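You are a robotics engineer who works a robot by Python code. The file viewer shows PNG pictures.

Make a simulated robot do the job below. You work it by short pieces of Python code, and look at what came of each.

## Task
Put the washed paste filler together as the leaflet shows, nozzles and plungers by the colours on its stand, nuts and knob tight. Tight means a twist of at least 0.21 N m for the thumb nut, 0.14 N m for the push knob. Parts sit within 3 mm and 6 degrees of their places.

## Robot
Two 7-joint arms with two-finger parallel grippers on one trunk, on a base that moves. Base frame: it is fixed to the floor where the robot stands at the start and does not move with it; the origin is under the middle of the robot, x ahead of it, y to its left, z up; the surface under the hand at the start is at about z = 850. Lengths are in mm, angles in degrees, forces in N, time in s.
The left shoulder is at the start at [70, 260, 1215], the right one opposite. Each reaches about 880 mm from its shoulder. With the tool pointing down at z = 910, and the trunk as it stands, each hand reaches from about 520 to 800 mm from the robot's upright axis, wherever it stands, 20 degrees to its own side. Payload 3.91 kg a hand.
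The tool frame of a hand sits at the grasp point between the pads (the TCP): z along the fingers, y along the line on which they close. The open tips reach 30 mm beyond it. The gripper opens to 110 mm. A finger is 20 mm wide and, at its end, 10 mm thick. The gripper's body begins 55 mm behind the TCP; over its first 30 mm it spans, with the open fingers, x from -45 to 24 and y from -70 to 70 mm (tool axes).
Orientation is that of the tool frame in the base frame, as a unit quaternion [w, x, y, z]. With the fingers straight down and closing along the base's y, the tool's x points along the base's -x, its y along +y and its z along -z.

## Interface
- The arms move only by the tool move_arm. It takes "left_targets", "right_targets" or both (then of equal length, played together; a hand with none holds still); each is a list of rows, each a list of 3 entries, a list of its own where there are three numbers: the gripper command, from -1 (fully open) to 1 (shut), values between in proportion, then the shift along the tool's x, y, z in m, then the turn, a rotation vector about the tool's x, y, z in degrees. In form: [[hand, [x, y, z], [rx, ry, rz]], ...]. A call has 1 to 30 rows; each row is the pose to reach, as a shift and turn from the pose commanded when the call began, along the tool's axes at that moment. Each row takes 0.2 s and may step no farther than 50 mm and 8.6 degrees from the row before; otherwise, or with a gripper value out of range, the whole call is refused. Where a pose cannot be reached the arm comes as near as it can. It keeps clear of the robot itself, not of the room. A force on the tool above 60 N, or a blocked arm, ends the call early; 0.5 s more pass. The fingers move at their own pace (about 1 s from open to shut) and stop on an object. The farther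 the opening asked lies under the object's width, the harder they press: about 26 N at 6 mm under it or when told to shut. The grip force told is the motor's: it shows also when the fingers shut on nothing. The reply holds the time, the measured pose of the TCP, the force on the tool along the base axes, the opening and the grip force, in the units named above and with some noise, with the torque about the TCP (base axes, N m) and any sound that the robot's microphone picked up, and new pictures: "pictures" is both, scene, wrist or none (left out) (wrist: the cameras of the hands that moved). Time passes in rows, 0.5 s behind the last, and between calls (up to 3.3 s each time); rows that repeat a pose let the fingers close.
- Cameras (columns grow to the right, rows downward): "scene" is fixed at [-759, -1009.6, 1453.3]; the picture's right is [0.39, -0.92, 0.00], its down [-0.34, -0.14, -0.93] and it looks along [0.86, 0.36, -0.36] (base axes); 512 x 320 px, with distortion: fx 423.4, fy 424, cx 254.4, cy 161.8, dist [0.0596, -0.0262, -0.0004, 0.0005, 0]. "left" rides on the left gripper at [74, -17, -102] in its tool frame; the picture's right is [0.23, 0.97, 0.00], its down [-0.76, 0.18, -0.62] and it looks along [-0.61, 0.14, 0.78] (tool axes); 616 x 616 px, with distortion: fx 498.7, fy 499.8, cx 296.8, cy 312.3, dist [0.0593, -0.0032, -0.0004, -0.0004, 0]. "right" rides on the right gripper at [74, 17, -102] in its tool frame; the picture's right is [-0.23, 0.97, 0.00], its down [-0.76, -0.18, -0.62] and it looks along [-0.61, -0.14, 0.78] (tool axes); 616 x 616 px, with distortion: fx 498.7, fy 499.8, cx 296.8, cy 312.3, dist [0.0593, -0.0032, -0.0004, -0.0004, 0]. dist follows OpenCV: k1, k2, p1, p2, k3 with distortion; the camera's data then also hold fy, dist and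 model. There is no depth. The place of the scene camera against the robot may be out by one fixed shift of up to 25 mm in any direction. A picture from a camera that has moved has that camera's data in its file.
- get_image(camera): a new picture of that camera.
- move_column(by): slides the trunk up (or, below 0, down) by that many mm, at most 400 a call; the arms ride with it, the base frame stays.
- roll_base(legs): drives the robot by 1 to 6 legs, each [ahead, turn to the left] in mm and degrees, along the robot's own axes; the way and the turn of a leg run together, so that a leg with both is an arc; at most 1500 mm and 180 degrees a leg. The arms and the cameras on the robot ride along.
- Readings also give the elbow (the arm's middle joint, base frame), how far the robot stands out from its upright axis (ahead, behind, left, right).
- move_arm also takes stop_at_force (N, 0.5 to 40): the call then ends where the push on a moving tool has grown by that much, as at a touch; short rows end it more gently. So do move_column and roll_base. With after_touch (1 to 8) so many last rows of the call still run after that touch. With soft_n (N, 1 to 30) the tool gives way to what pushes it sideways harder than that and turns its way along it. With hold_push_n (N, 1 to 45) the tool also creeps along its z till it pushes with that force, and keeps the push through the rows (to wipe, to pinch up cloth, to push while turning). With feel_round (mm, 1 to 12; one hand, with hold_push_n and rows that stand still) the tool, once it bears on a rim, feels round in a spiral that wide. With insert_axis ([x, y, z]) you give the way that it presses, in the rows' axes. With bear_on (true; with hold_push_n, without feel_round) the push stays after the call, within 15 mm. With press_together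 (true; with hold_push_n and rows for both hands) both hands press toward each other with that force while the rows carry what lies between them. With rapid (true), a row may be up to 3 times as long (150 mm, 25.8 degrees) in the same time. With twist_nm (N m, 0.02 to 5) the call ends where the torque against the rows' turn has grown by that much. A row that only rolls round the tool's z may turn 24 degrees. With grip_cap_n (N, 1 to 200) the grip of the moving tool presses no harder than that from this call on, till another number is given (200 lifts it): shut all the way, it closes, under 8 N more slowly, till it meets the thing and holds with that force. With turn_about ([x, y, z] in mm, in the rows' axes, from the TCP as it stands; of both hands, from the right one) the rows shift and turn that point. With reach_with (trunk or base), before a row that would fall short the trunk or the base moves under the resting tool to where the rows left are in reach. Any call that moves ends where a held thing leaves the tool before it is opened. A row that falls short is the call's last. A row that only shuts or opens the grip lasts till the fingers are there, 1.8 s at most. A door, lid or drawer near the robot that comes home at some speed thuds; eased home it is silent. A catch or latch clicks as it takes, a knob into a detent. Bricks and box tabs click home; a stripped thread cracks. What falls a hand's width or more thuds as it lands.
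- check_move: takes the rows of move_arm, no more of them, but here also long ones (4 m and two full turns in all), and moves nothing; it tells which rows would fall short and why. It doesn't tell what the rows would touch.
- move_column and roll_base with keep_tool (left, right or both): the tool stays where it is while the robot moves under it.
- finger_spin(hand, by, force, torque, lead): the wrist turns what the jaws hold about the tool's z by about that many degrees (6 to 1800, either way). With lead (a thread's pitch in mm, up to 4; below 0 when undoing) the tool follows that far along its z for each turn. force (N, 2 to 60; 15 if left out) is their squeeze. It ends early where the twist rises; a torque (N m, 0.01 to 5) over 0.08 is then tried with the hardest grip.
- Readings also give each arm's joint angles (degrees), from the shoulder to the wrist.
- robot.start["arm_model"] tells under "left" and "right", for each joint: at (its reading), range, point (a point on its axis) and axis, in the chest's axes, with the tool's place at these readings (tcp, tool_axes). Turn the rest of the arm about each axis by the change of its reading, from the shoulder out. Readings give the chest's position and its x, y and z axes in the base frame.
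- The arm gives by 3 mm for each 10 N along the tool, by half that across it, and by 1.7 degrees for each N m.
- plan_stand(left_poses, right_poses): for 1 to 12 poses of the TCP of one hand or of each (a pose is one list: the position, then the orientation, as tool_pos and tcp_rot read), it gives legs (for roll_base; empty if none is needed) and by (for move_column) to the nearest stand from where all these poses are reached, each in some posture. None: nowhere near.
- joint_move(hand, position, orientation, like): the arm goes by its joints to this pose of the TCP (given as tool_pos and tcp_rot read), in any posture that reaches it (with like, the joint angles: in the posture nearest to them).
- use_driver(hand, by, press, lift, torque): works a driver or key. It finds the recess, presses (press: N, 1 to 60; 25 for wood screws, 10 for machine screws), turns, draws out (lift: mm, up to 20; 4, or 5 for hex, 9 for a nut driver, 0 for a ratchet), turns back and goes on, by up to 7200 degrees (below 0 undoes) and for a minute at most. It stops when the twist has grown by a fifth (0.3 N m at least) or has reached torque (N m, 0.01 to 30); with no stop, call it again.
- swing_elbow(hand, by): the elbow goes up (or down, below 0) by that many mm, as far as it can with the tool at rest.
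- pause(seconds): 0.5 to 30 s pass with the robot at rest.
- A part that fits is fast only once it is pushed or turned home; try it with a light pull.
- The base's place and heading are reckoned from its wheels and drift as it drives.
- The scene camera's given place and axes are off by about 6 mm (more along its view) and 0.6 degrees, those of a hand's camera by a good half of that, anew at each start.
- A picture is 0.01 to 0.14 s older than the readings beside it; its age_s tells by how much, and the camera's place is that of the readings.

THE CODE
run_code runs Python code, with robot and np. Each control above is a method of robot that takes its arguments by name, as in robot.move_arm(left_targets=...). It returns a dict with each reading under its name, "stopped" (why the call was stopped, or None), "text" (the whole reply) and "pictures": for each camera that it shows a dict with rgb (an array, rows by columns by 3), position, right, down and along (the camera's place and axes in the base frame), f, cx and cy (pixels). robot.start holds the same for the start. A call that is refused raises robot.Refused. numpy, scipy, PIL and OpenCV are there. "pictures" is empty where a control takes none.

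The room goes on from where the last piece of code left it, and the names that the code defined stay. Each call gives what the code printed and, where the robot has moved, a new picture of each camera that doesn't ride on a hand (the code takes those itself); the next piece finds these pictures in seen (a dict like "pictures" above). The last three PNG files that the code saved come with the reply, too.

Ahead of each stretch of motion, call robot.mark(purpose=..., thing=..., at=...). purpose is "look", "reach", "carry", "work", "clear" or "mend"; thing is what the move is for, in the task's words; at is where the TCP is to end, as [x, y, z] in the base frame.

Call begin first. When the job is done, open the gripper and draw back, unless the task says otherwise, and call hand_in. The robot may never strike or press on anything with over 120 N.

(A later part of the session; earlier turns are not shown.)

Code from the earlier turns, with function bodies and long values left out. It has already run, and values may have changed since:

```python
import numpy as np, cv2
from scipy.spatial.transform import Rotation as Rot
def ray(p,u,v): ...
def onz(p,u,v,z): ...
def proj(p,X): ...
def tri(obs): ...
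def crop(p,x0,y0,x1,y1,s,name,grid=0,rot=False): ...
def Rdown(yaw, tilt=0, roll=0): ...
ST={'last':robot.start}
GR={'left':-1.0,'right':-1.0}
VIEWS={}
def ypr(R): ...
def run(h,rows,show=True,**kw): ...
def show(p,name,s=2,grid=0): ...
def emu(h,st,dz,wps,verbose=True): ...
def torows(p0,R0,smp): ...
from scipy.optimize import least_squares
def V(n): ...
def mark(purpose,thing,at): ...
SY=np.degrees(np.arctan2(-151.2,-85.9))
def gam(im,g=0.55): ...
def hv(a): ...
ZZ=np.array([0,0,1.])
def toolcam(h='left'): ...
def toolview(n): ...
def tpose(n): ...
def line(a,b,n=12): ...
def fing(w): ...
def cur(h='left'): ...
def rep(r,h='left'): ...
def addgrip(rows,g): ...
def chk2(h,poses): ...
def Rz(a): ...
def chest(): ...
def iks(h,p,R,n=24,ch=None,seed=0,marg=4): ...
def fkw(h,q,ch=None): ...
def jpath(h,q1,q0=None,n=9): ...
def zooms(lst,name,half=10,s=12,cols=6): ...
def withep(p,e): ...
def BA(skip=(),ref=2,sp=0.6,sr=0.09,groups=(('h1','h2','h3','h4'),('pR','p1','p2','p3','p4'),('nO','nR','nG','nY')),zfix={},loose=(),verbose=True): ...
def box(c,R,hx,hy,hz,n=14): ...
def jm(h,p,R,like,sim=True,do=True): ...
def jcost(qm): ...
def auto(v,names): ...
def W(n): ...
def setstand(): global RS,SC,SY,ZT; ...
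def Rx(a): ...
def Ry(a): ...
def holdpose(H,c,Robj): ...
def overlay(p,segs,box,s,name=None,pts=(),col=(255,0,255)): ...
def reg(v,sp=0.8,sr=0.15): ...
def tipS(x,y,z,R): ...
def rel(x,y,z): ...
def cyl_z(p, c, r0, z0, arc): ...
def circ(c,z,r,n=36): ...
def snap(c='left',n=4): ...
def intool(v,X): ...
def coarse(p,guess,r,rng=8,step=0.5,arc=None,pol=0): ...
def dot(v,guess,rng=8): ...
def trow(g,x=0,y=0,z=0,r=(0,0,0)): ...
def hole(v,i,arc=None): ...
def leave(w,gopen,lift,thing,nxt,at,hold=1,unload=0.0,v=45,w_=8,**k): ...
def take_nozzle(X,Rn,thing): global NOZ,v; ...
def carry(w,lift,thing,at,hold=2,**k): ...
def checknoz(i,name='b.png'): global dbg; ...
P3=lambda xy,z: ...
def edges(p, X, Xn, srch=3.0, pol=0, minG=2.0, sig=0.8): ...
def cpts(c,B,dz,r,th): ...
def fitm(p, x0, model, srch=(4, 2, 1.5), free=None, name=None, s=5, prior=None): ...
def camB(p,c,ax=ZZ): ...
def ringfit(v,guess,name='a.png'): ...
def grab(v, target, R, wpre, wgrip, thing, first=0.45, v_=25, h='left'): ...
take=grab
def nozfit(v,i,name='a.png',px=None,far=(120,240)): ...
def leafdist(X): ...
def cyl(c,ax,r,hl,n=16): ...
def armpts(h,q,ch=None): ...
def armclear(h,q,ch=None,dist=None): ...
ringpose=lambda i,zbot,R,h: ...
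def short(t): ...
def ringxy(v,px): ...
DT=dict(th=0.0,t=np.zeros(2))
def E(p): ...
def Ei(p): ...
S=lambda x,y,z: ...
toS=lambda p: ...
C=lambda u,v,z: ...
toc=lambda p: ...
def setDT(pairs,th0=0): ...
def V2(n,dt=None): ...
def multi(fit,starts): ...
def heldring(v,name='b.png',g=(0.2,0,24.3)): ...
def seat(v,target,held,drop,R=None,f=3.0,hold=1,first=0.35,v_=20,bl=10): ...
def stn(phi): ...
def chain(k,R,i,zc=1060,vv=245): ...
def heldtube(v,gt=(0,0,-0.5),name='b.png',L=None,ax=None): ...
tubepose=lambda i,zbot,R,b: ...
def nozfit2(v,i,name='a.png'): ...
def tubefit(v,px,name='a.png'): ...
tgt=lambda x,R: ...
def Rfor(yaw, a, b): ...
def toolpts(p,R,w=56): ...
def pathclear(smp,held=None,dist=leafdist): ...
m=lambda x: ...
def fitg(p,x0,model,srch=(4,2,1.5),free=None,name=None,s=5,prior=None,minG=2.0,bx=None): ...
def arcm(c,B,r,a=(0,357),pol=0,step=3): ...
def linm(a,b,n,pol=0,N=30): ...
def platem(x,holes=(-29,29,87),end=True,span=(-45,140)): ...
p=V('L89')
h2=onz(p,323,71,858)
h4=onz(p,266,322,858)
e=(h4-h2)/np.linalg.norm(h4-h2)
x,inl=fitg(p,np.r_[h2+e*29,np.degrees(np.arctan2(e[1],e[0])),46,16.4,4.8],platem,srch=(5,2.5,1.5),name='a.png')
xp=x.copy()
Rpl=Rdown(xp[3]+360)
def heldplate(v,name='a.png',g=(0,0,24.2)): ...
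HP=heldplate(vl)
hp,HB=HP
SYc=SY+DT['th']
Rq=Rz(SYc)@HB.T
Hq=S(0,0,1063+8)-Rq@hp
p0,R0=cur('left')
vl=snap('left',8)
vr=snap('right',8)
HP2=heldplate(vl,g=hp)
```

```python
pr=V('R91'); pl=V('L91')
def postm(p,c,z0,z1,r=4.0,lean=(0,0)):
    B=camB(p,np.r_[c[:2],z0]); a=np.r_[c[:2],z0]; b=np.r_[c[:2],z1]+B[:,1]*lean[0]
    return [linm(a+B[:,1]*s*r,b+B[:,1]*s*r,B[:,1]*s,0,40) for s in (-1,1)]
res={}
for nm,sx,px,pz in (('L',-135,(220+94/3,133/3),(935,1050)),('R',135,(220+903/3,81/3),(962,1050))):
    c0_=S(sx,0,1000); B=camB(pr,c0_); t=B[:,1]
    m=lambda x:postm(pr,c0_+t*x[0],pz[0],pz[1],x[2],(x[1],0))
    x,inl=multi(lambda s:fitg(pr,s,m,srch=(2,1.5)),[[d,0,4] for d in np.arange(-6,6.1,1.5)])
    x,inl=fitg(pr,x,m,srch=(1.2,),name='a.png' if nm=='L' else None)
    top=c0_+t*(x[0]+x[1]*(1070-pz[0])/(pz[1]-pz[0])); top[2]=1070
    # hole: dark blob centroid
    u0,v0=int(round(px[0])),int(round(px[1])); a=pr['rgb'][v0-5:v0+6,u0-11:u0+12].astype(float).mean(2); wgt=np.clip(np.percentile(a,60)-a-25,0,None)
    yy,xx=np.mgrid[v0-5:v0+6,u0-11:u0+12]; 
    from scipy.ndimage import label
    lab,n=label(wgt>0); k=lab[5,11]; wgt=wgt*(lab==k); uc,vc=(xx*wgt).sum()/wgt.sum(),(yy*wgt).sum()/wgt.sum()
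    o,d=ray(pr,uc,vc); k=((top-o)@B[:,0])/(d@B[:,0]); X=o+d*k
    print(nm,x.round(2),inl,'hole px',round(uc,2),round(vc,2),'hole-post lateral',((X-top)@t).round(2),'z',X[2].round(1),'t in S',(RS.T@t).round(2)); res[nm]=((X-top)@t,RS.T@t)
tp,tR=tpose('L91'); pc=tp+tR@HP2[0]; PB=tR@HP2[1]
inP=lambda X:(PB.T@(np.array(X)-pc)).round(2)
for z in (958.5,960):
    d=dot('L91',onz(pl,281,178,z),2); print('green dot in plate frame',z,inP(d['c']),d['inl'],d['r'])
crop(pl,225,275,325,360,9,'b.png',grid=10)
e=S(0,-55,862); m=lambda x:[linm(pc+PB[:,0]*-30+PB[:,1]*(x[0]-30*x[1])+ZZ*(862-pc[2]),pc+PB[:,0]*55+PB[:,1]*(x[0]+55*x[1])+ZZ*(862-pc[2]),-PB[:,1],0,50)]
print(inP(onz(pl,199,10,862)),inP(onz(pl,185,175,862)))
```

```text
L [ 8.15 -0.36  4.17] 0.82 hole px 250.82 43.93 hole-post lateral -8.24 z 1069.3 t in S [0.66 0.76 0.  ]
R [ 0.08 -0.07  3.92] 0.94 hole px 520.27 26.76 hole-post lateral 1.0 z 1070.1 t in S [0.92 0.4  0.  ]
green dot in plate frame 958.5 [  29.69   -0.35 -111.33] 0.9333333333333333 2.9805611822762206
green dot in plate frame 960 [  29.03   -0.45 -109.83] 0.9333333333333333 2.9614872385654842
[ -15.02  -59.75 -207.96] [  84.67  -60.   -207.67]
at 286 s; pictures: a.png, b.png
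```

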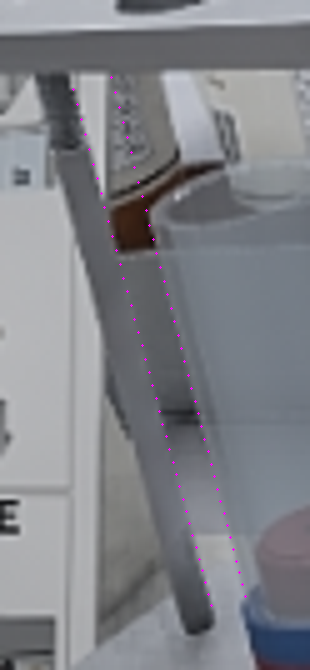

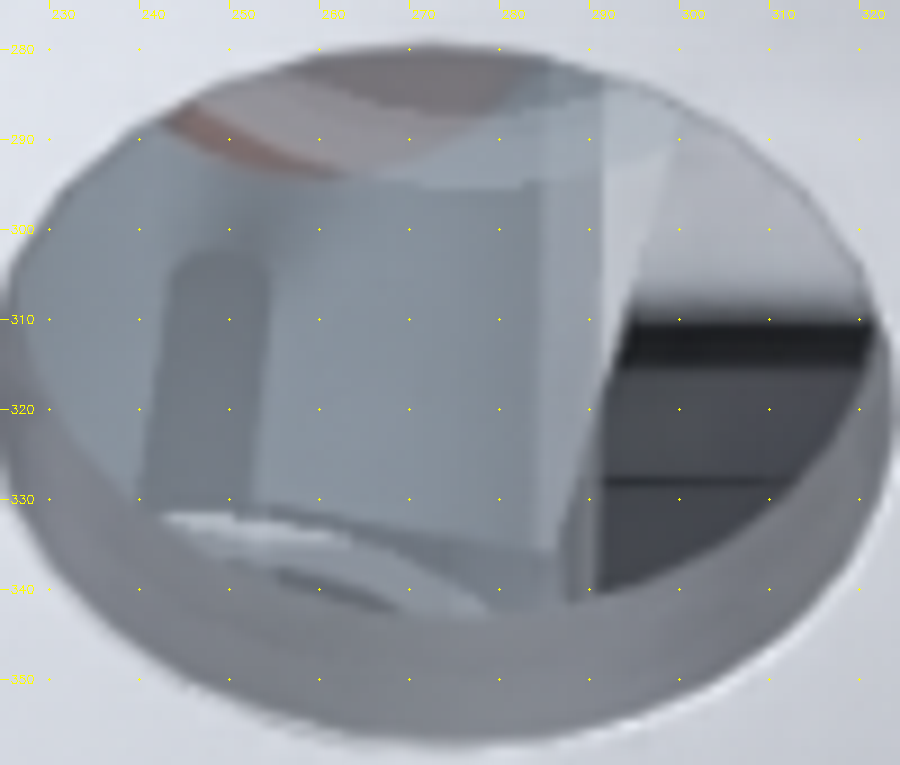

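```python
c0_=S(-135,0,1000); B=camB(pr,c0_); t=B[:,1]
m=lambda x:postm(pr,c0_+t*x[0],935,1050,x[2],(x[1],0))
x,inl=fitg(pr,[0,0,4],m,srch=(1.5,1.2),name='a.png',s=8); print(x,inl)
top=c0_+t*(x[0]+x[1]*(1070-935)/115); top[2]=1070; o,d=ray(pr,250.82,43.93); k=((top-o)@B[:,0])/(d@B[:,0]); X=o+d*k; print('left hole-post',(X-top)@t)
PBw=Rz(np.degrees(np.arctan2(PB[1,0],PB[0,0]))); inW=lambda X:(PBw.T@(np.array(X)-pc)).round(2)
print('green',inW(dot('L91',onz(pl,281,178,959.5),2)['c']))
g=onz(pl,249,305.5,929.8); m=lambda x:postm(pl,x,931,958)+[arcm(np.r_[x[:2],929.8],camB(pl,g),4,(-70,70),step=10)]
x,inl=fitg(pl,g[:2],m,srch=(2,1.5),minG=1.0); print('right post foot',inW(np.r_[x,929.8]),inl)
pcB=pc.copy(); m=lambda x:[linm(pc+PBw[:,0]*-20+PBw[:,1]*(x[0]-20*x[1]/57.3)+ZZ*(861-pc[2]),pc+PBw[:,0]*80+PBw[:,1]*(x[0]+80*x[1]/57.3)+ZZ*(861-pc[2]),-PBw[:,1],-1,60)]
x,inl=fitg(pl,[-60,0],m,srch=(3,1.5)); print('base edge y, deg',x,inl)
```

```text
[-0.11374301  0.09698756  3.8998673 ] 0.81
left hole-post -0.5000334225854031
green [  28.92   -0.42 -110.42]
right post foot [ 135.54   -1.24 -140.12] 0.95
base edge y, deg [-59.37862907  -0.33474527] 0.98
at 286 s; pictures: a.png
```

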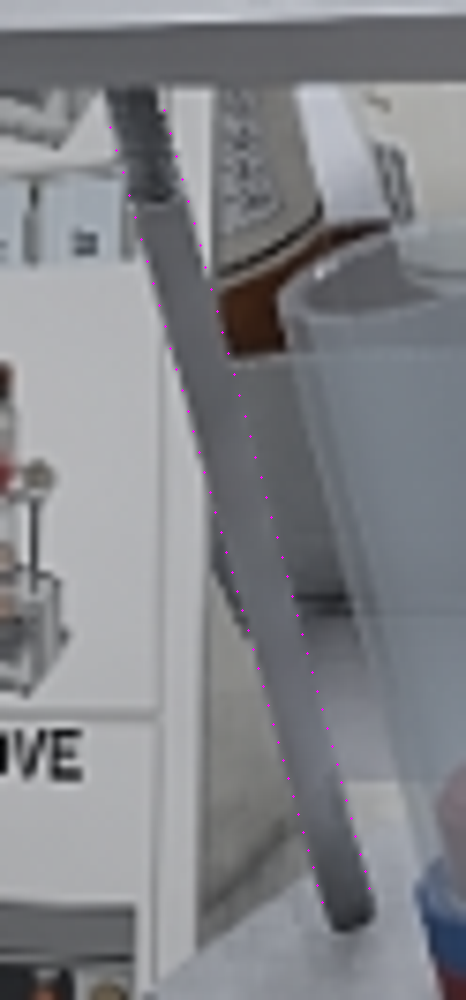

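```python
p0,R0=cur('left'); Rn=Rz(-0.38)@R0
tgt_=pc+PBw@np.array([-0.1,-0.3,0])
r=seat('L91',tgt_,HP2[0],33.5,R=Rn,f=4.0,first=0.06)
vl=snap('left',6); vr=snap('right',6); print(vl,vr); show(VIEWS[vl],'a.png',1.5); crop(VIEWS[vr],220,0,560,240,3,'b.png')
```

```text
shift [-0.2  0.2  0. ]
t=288.3 stop=stopped in row 4 (left hand): the force on the tool changed by as much as was asked; the commanded pose now lies on the row's line, as far along as the tool got left p=[ 394.9 -682.  1073. ] ytr=[-119.89, -0.01, 0.08] F=[-0.6, 1.9, -1.9] T=[0.02, -0.04, 0.0] w=45.3 g=25.6 q=[96.9, 10.4, -118.4, 79.2, -64.5, 11.5, 101.8] chest z=1400.2
   >> ["stopped in row 4 (left hand): the force on the tool changed by as much as was asked; the commanded pose now lies on the row's line, as far along as the tool got"]
L92 R92
at 288 s; pictures: scene, a.png, b.png
```

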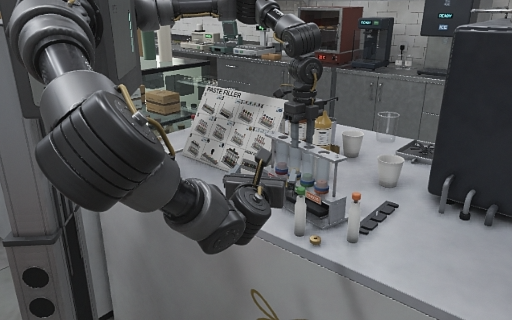

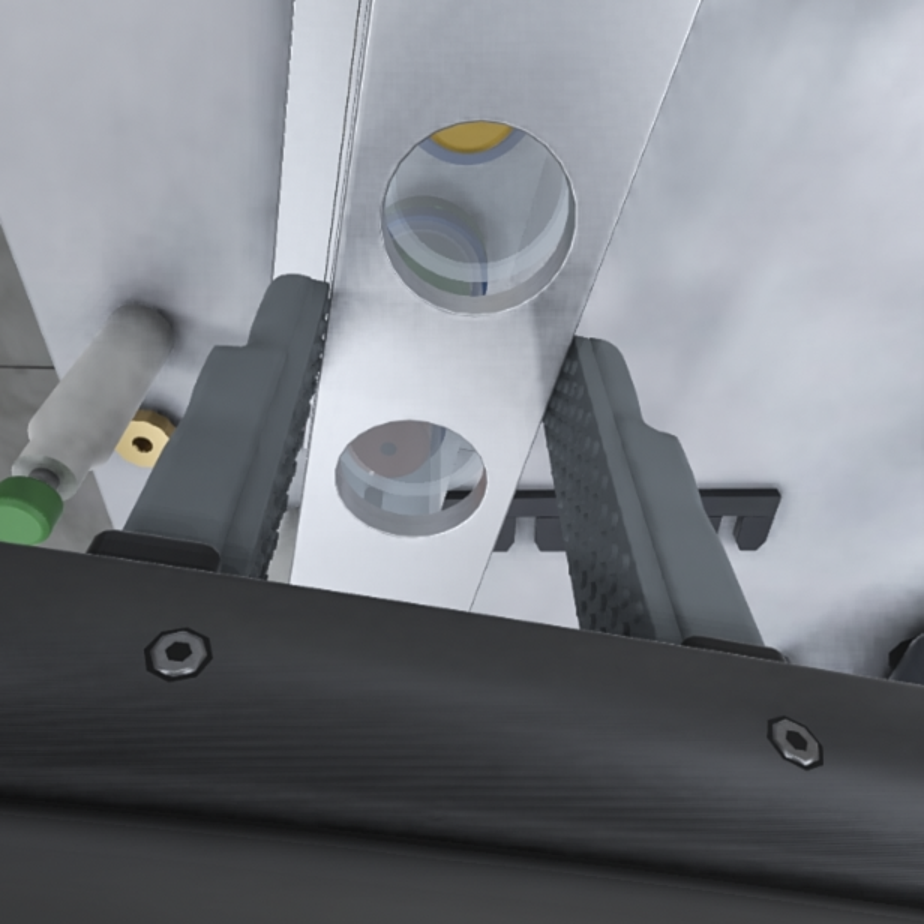

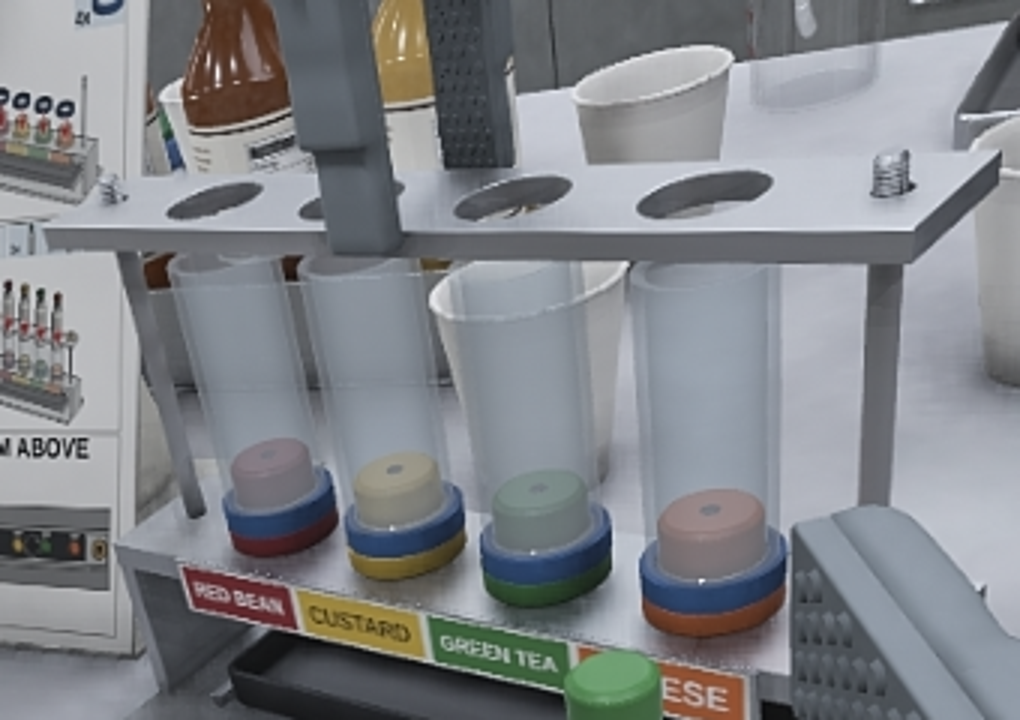

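```python
p0,R0=cur('left'); d=np.array([-0.25,0.75,0])
smp=[(p0+d-ZZ*3,R0,GR['left']),(p0+d-ZZ*7,R0,GR['left']),(p0+d-ZZ*11,R0,GR['left']),(p0+d-ZZ*11,R0,GR['left'])]
r=run('left',torows(p0,R0,smp),stop_at_force=6)
vl=snap('left',6); vr=snap('right',6); print(vl,vr); show(VIEWS[vl],'a.png',1.5); crop(VIEWS[vr],220,0,560,240,3,'b.png')
```

```text
t=289.3 stop=stopped in row 2 (left hand): the force on the tool changed by as much as was asked; the commanded pose now lies on the row's line, as far along as the tool got left p=[ 395.8 -680.4 1073.3] ytr=[-119.77, 0.07, 0.12] F=[0.6, -0.2, -2.0] T=[-0.04, 0.01, 0.04] w=45.3 g=25.4 q=[96.8, 10.6, -118.1, 79.5, -64.6, 11.2, 102.0] chest z=1400.2
   >> ["stopped in row 2 (left hand): the force on the tool changed by as much as was asked; the commanded pose now lies on the row's line, as far along as the tool got"]
L93 R93
at 289 s; pictures: scene, a.png, b.png
```

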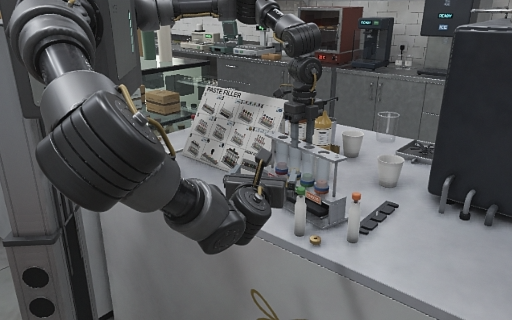

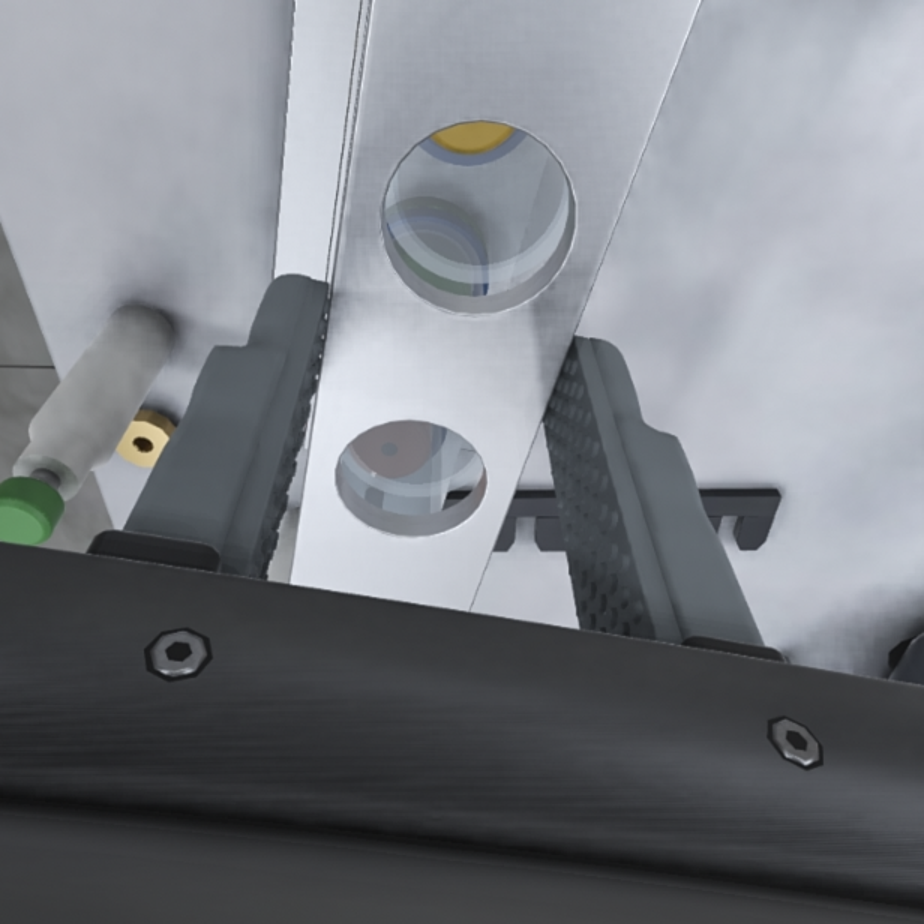

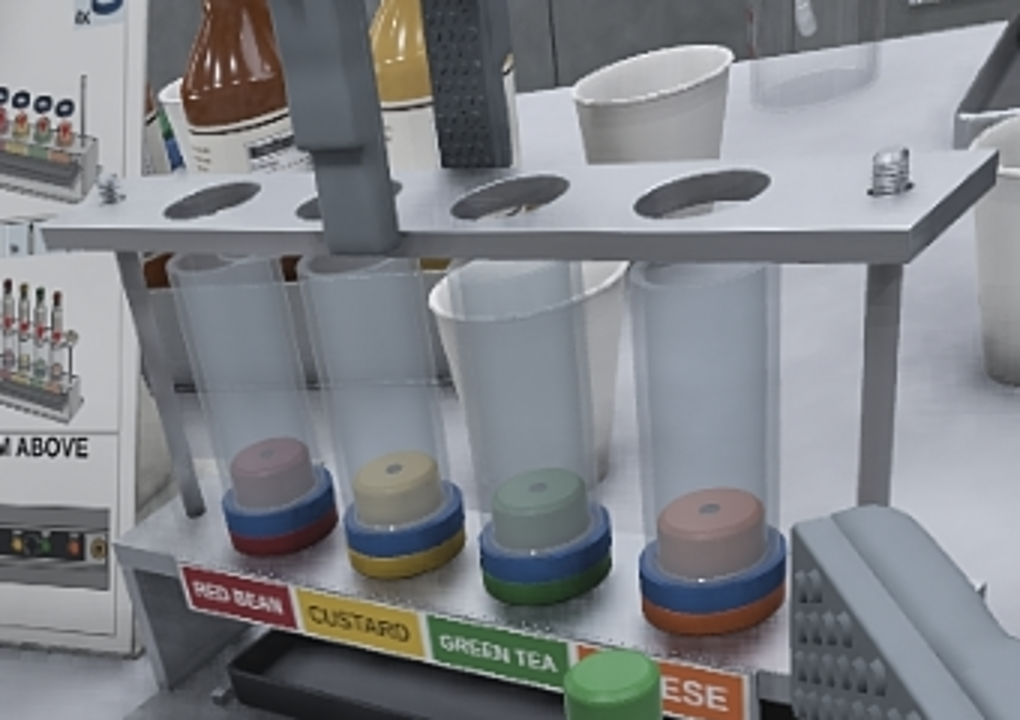

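```python
for v in ('L92','L93'):
    pl=V(v); H_=heldplate(v,None,g=hp); tp,tR=tpose(v); pc=tp+tR@H_[0]; PB=tR@H_[1]; PBw=Rz(np.degrees(np.arctan2(PB[1,0],PB[0,0]))); inW=lambda X:(PBw.T@(np.array(X)-pc)).round(2)
    d=dot(v,onz(pl,259.5,299.5,959.5),2); print('orange',inW(d['c']),d['inl'])
    m=lambda x:[linm(pc+PBw[:,0]*-20+PBw[:,1]*(x[0]-20*x[1]/57.3)+ZZ*(861-pc[2]),pc+PBw[:,0]*70+PBw[:,1]*(x[0]+70*x[1]/57.3)+ZZ*(861-pc[2]),-PBw[:,1],-1,60)]
    x,inl=fitg(pl,[-60,0],m,srch=(3,1.5)); print('base edge y, deg',x,inl)
    for h in (-29,29):
        c=pc+PBw[:,0]*h-ZZ*16; B=camB(pl,c)
        m=lambda x:[arcm(x[:3],B,19.1,(150,215)),arcm(x[:3],B,16.4,(135,225))]
        x,inl=multi(lambda s:fitg(pl,s,m,srch=(2,1.5),minG=1.0,prior=lambda x:np.array([(inW(x)[0]-h)*1.0])),[c+ZZ*k for k in (-3,-1.5,0,1.5,3)]); print('  tube rim',h,inW(x),inl)
crop(V('L93'),215,60,395,370,3.2,'a.png'); pr=grab('right',12); crop(pr,485,40,560,110,12,'b.png'); crop(pr,225,45,295,105,12,'c.png')
```

```text
plate [ 3.94110e+02 -6.83270e+02  1.04686e+03 -1.19800e+02 -1.50000e-01] 0.8 in tool [-1.35 -0.1  26.24] [-1.      0.0016 -0.0027]
orange [ 87.57   0.13 -87.36] 1.0
base edge y, deg [-58.7145499    0.29035427] 1.0
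  tube rim -29 [-29.7    0.55 -18.3 ] 0.94
  tube rim 29 [ 29.15  -0.15 -19.49] 0.6
plate [ 3.95250e+02 -6.81770e+02  1.04758e+03 -1.19660e+02 -1.20000e-01] 0.79 in tool [-1.31 -0.12 26.14] [-1.e+00  2.e-03 -9.e-04]
orange [ 88.39   0.58 -88.08] 1.0
base edge y, deg [-58.36281851   0.30108358] 1.0
  tube rim -29 [-30.32   0.62 -16.37] 0.94
  tube rim 29 [10.68 -2.54  7.38] 0.6
at 289 s; pictures: a.png, b.png, c.png
```

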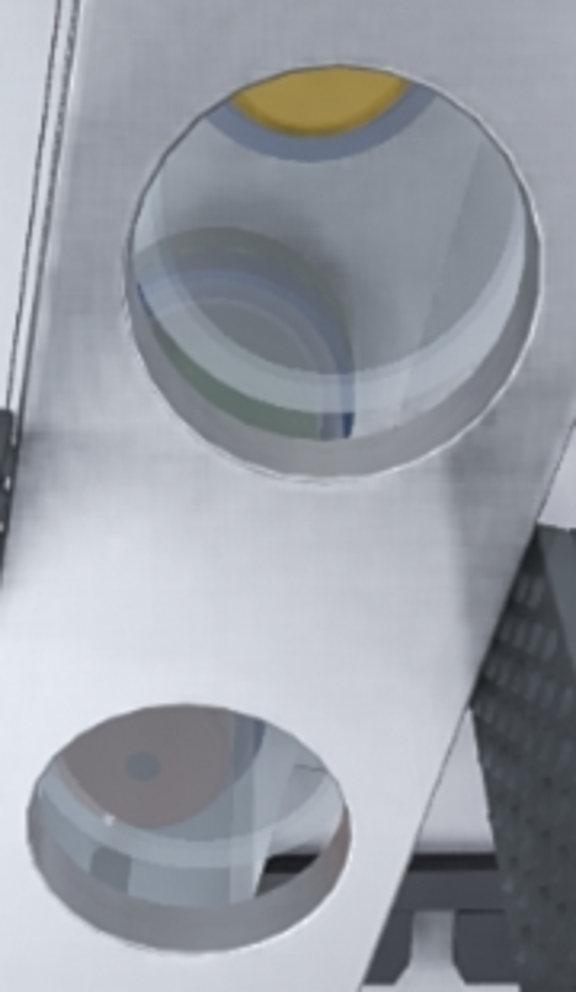

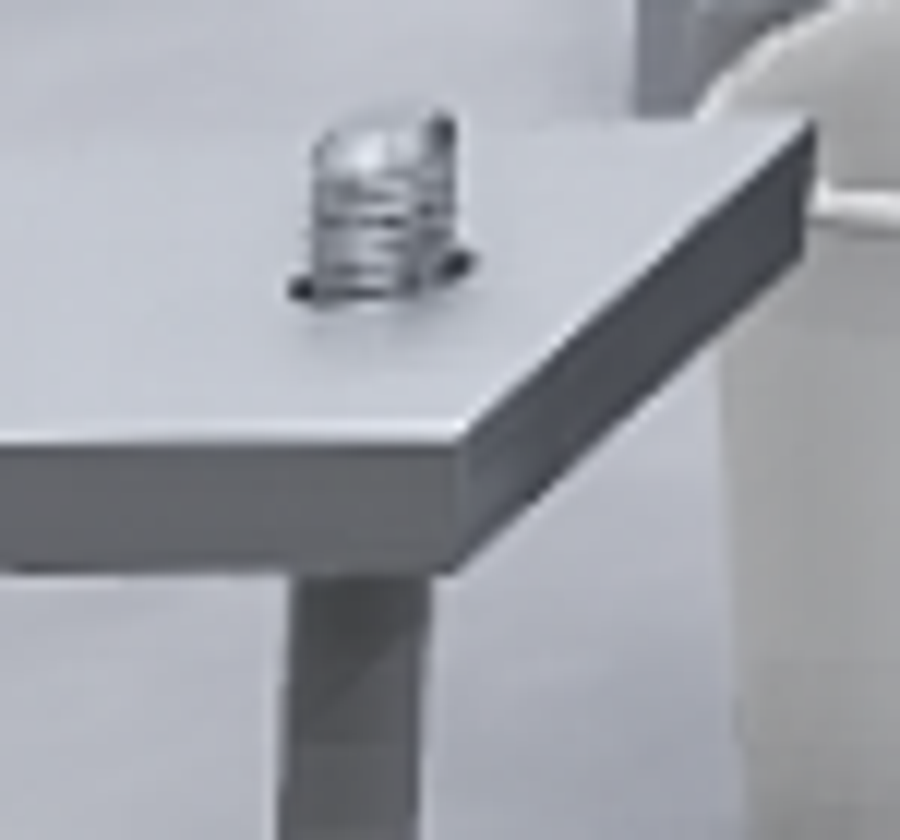

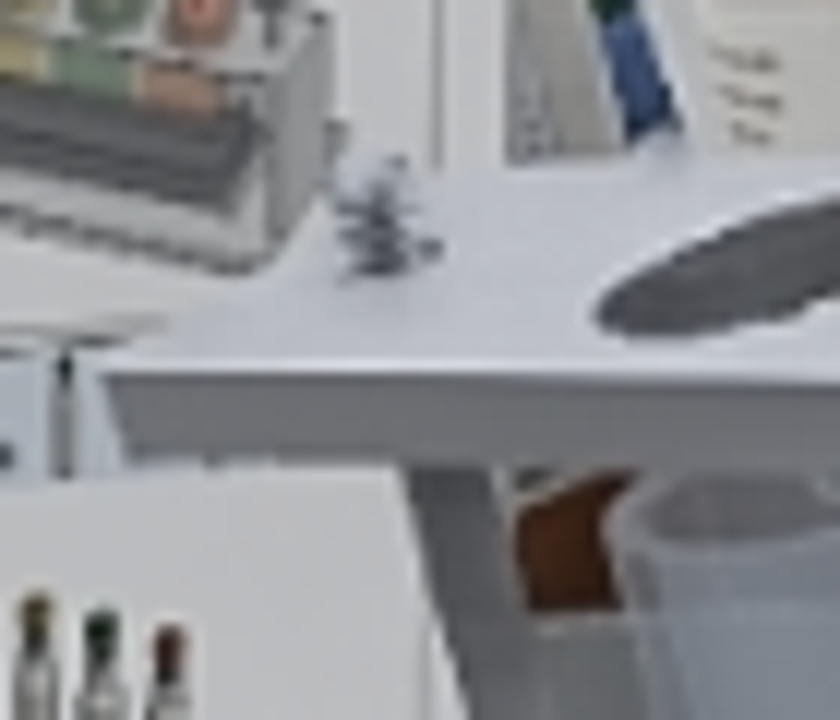

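```python
p0,R0=cur('left'); d=PBw@np.array([-0.2,0.15,0]); Rn=Rz(0.33)@R0
smp=[(p0+d+ZZ*0.3,Rn,GR['left']),(p0+d-ZZ*3,Rn,GR['left']),(p0+d-ZZ*7,Rn,GR['left']),(p0+d-ZZ*11,Rn,GR['left']),(p0+d-ZZ*11,Rn,GR['left'])]
mark('work','clamp plate',p0-ZZ*8)
r=run('left',torows(p0,R0,smp),stop_at_force=5)
vl=snap('left',6); vr=snap('right',8); print(vl,vr); show(VIEWS[vl],'a.png',1.5); crop(VIEWS[vr],220,0,560,240,3,'b.png')
```

```text
t=290.7 stop=stopped in row 5 (left hand): the force on the tool changed by as much as was asked; the commanded pose now lies on the row's line, as far along as the tool got left p=[ 395.6 -680.5 1069. ] ytr=[-119.69, 0.35, 0.23] F=[-0.2, -0.7, -2.0] T=[0.0, -0.04, 0.02] w=45.3 g=25.7 q=[96.2, 10.8, -118.0, 79.5, -64.2, 10.6, 101.9] chest z=1400.2
   >> ["stopped in row 5 (left hand): the force on the tool changed by as much as was asked; the commanded pose now lies on the row's line, as far along as the tool got"]
L94 R94
at 291 s; pictures: scene, a.png, b.png
```

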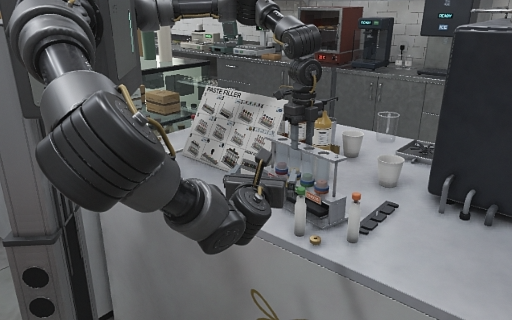

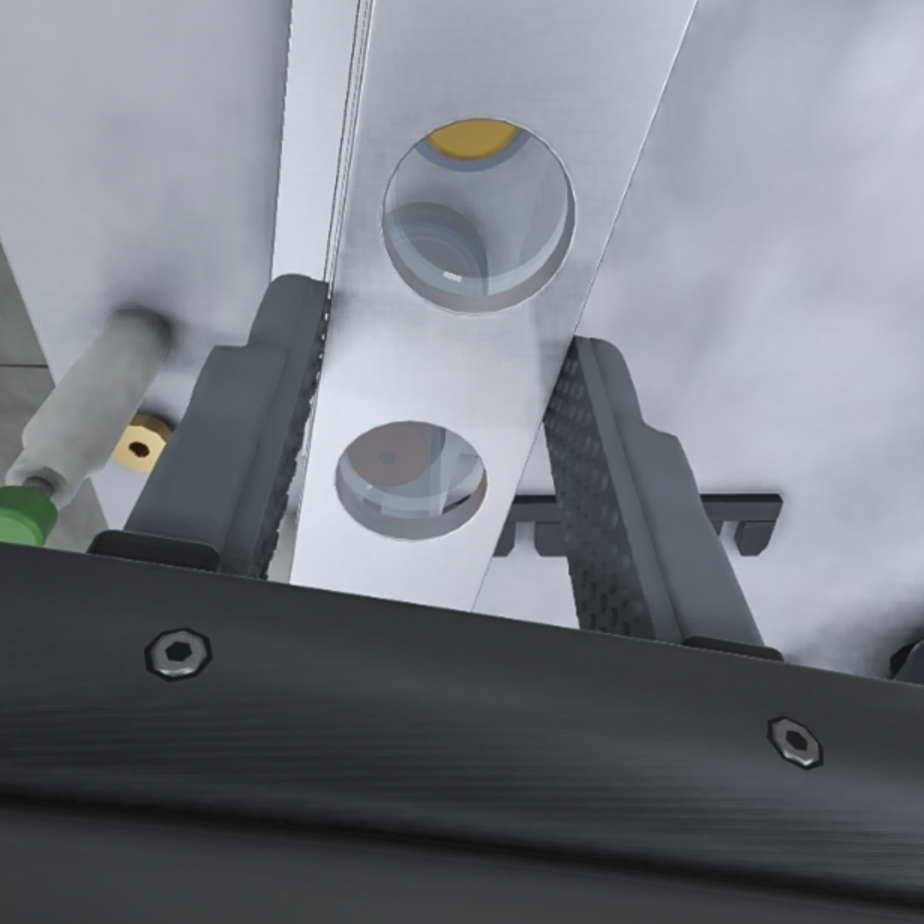

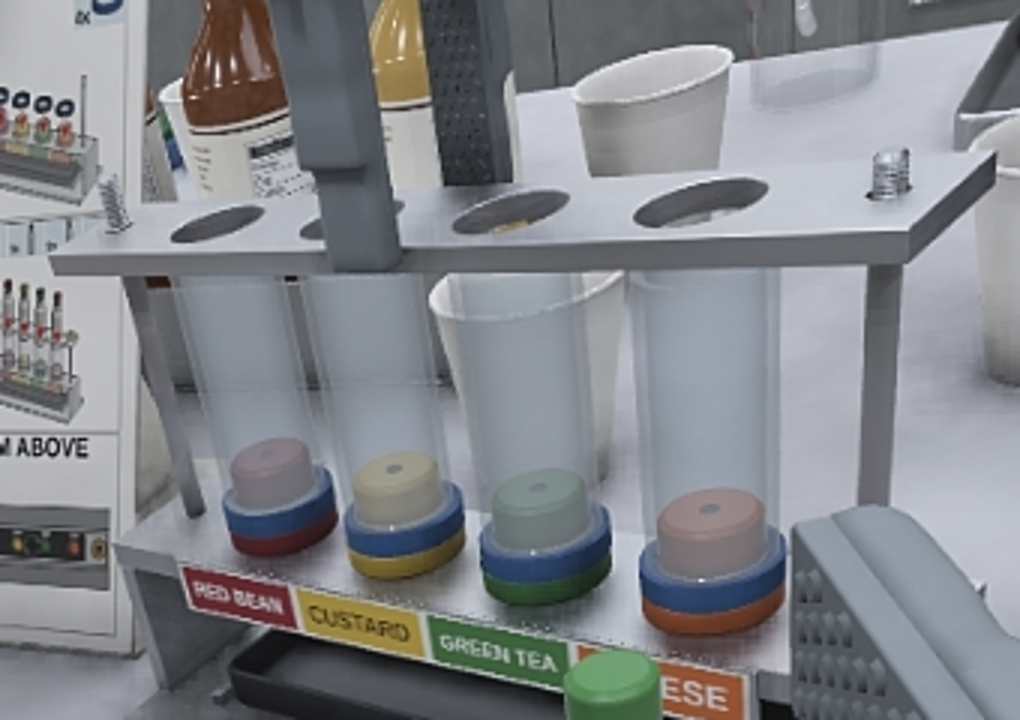

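```python
pr=grab('right',16); crop(pr,495,42,540,78,20,'b.png'); 
for v in ('L91','L92','L93','L94'):
    pl=V(v); H_=heldplate(v,None,g=hp); tp,tR=tpose(v); pc=tp+tR@H_[0]; PB=tR@H_[1]; PBw=Rz(np.degrees(np.arctan2(PB[1,0],PB[0,0]))); inW=lambda X:(PBw.T@(np.array(X)-pc)).round(2)
    if v!='L91':
        d=dot(v,S(87,0,959.5),4); print('   orange',inW(d['c']),d['inl'])
    m=lambda x:[linm(pc+PBw[:,0]*-20+PBw[:,1]*(x[0]-20*x[1]/57.3)+ZZ*(861-pc[2]),pc+PBw[:,0]*70+PBw[:,1]*(x[0]+70*x[1]/57.3)+ZZ*(861-pc[2]),-PBw[:,1],-1,60)]
    x,inl=fitg(pl,[-60,0],m,srch=(3,1.5)); print('   base edge y, deg',x.round(2),inl, 'roll',ypr(tR))
crop(V('L94'),220,275,330,365,8,'a.png',grid=10)
overlay(V('L94'),[postm(V('L94'),pc+PBw[:,0]*135,931,1030)[i][0] for i in (0,1)],(220,275,330,365),8,'c.png')
```

```text
plate [ 3.94560e+02 -6.81410e+02  1.06992e+03 -1.19100e+02  1.70000e-01] 0.77 in tool [-1.14 -0.26 25.8 ] [-1.      0.0037  0.0033]
   base edge y, deg [-59.39  -0.31] 0.98 roll [-1.1931e+02  2.0000e-02  1.0000e-02]
plate [ 3.94110e+02 -6.83270e+02  1.04686e+03 -1.19800e+02 -1.50000e-01] 0.8 in tool [-1.35 -0.1  26.24] [-1.      0.0016 -0.0027]
   orange [ 87.57   0.13 -87.36] 1.0
   base edge y, deg [-58.71   0.29] 1.0 roll [-1.1989e+02 -1.0000e-02  8.0000e-02]
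plate [ 3.95250e+02 -6.81770e+02  1.04758e+03 -1.19660e+02 -1.20000e-01] 0.79 in tool [-1.31 -0.12 26.14] [-1.e+00  2.e-03 -9.e-04]
   orange [ 88.39   0.59 -88.08] 1.0
   base edge y, deg [-58.36   0.3 ] 1.0 roll [-1.1977e+02  7.0000e-02  1.2000e-01]
plate [ 395.08 -681.84 1043.08 -119.59   -1.97] 0.86 in tool [-1.29 -0.11 26.14] [-0.9996  0.0019 -0.0282]
   orange [ 89.58   0.42 -83.58] 1.0
   base edge y, deg [-58.37   0.17] 1.0 roll [-119.69    0.35    0.23]
at 291 s; pictures: b.png, a.png, c.png
```

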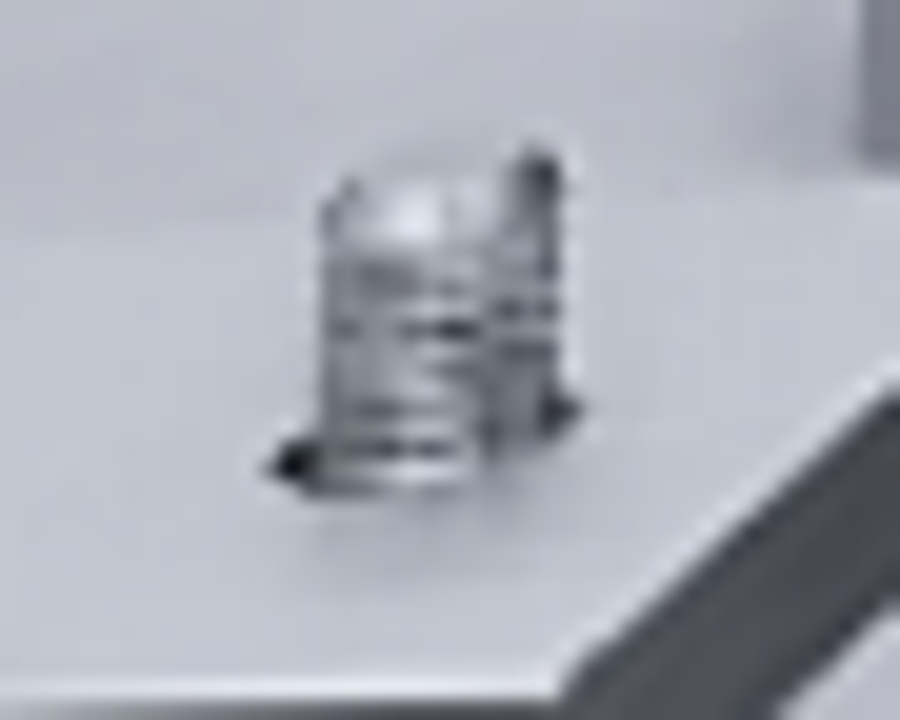

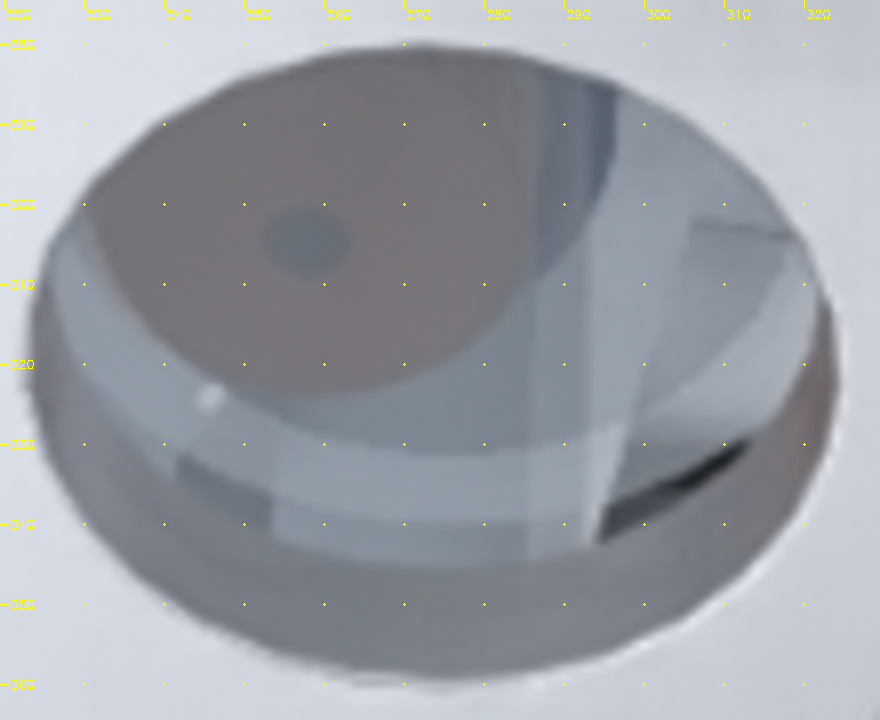

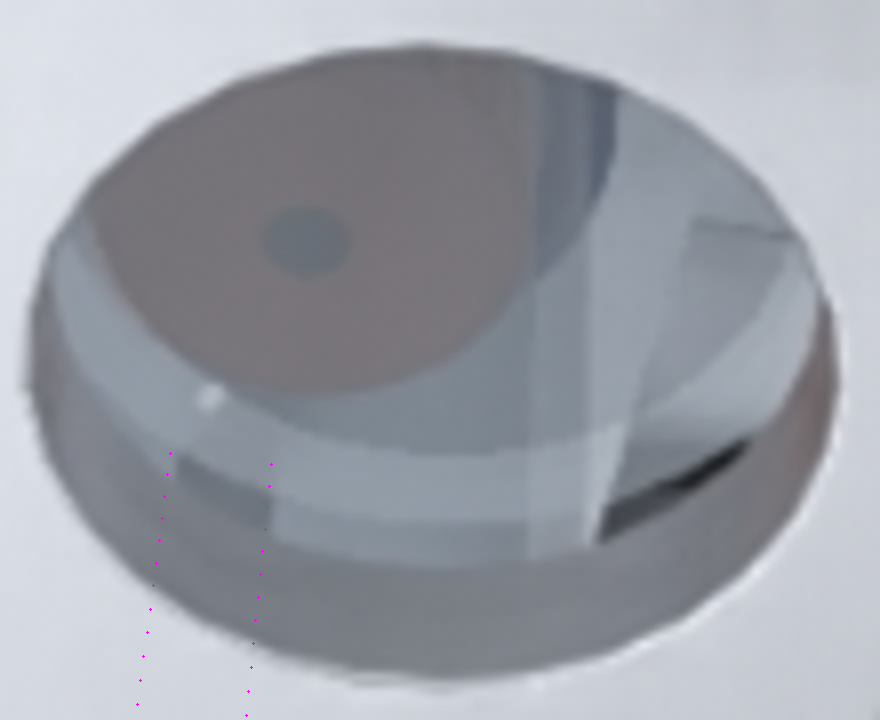

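```python
p0,R0=cur('left'); d=PBw@np.array([0.6,0.35,0]); Rn=Rz(0.18)@R0; g_=GR['left']
smp=[(p0+d,Rn,g_),(p0+d-ZZ*2,Rn,g_),(p0+d-ZZ*4.5,Rn,g_),(p0+d-ZZ*7,Rn,g_),(p0+d-ZZ*7,Rn,g_)]
r=run('left',torows(p0,R0,smp),stop_at_force=6)
vl=snap('left',6); vr=snap('right',8); print(vl,vr); show(VIEWS[vl],'a.png',1.5); crop(VIEWS[vr],220,0,560,240,3,'b.png'); H_=heldplate(vl,None,g=hp)
```

```text
t=292.1 stop=stopped in row 5 (left hand): the force on the tool changed by as much as was asked; the commanded pose now lies on the row's line, as far along as the tool got left p=[ 395.6 -681.3 1065.2] ytr=[-119.73, 0.17, 0.08] F=[-0.2, -0.2, -1.6] T=[-0.03, -0.01, 0.02] w=45.3 g=26.0 q=[95.8, 10.5, -118.1, 78.8, -64.3, 10.6, 101.6] chest z=1400.2
   >> ["stopped in row 5 (left hand): the force on the tool changed by as much as was asked; the commanded pose now lies on the row's line, as far along as the tool got"]
L95 R95
plate [ 3.95090e+02 -6.82440e+02  1.03967e+03 -1.19520e+02  2.80000e-01] 0.8 in tool [-1.15 -0.24 25.77] [-1.      0.0036  0.0079]
at 292 s; pictures: scene, a.png, b.png
```

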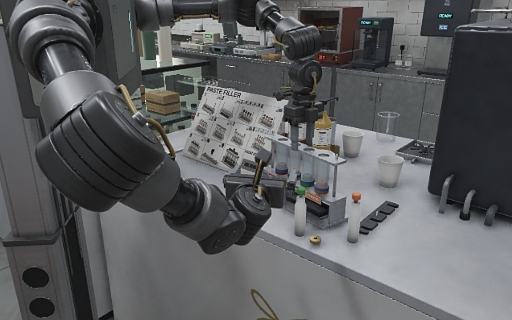

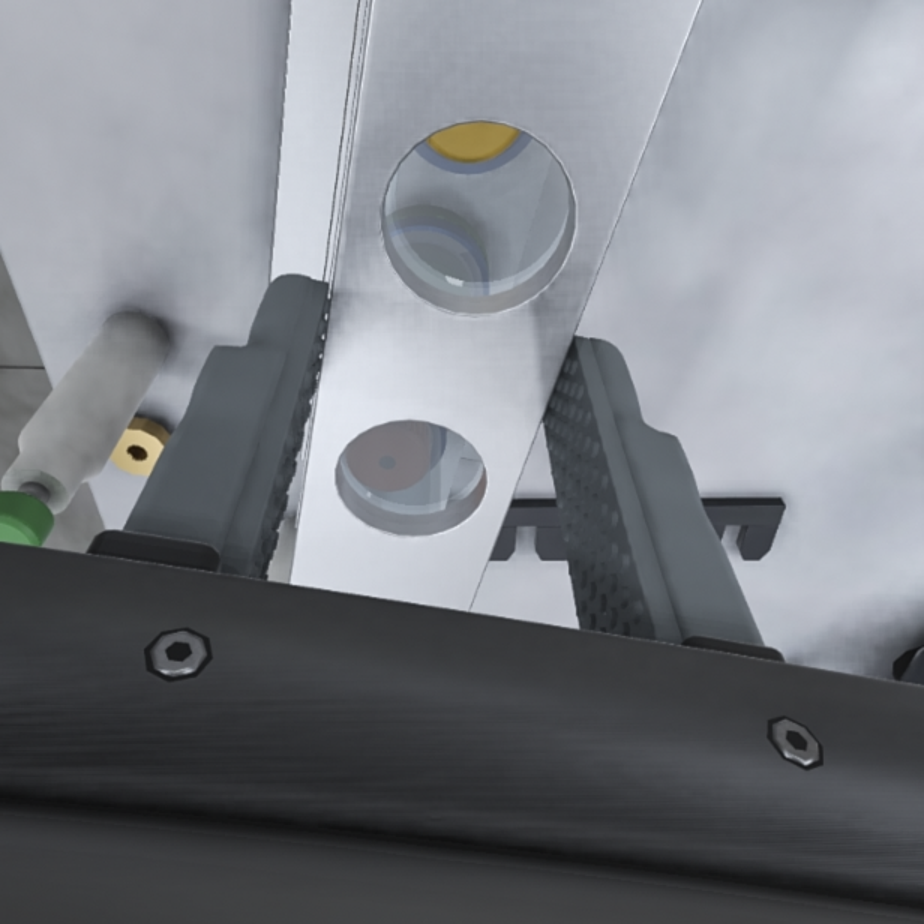

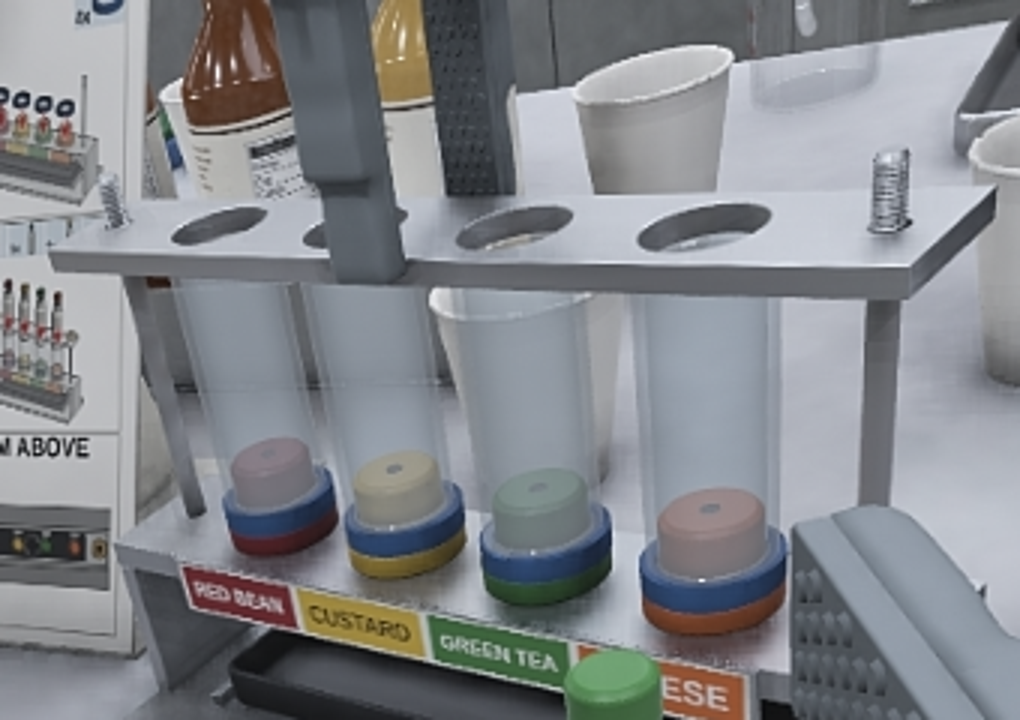

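```python
pl=V('L91'); pr=V('R91')
crop(pl,0,170,140,350,6,'a.png',grid=20); crop(pr,390,205,540,390,5.5,'b.png',grid=20)
N2,res=tri([(pl,101,277.5),(pr,504,368.5)]); print('nut2',N2,res)
PG,res=tri([(pl,27,315),(pr,424,225)]); print('green cap',PG,res, np.linalg.norm((PG-N2)[:2]), np.degrees(np.arctan2(*(PG-N2)[1::-1])))
x0,y0,h0=ST['last']['robot x, y, heading']; st=(x0,y0,h0); p0,R0=cur('left')
for dz in (0,-40,-70,-100):
    R=Rdown(278)
    w=[(p0+ZZ*45+ZZ*dz,R0),(S(60,-80,1100+dz),Rdown(260)),(P3(N2,1050+dz),R),(P3(N2,886),R),(P3(N2,1100),R),(S(135,0,1110),R),(S(135,0,1074),R)]
    print(dz,short(emu('left',st,dz,w)))
```

```text
nut2 [ 203.05133706 -785.38220816  865.59179168] [array([0.4, 0.5]), array([-0.6,  0.3])]
green cap [ 230.44284373 -733.30228601  984.74692286] [array([1.1, 1.3]), array([-1.2,  0.6])] 58.84397104869467 62.25781210422293
0 would fall short: row 3, 4, 5 (row 3: joint 2 at its end (1 is at the shoulder); short by 15.0 mm and 2.0 degrees; another posture of the ar
-40 would fall short: row 3, 4, 5 (row 3: joint 2 at its end (1 is at the shoulder); short by 15.0 mm and 2.0 degrees; another posture of the ar
-70 would fall short: row 3, 4, 5 (row 3: joint 2 at its end (1 is at the shoulder); short by 15.0 mm and 2.0 degrees; another posture of the ar
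-100 would fall short: row 3, 4, 5 (row 3: joint 2 at its end (1 is at the shoulder); short by 15.0 mm and 2.0 degrees; another posture of the ar
at 292 s; pictures: scene, a.png, b.png
```

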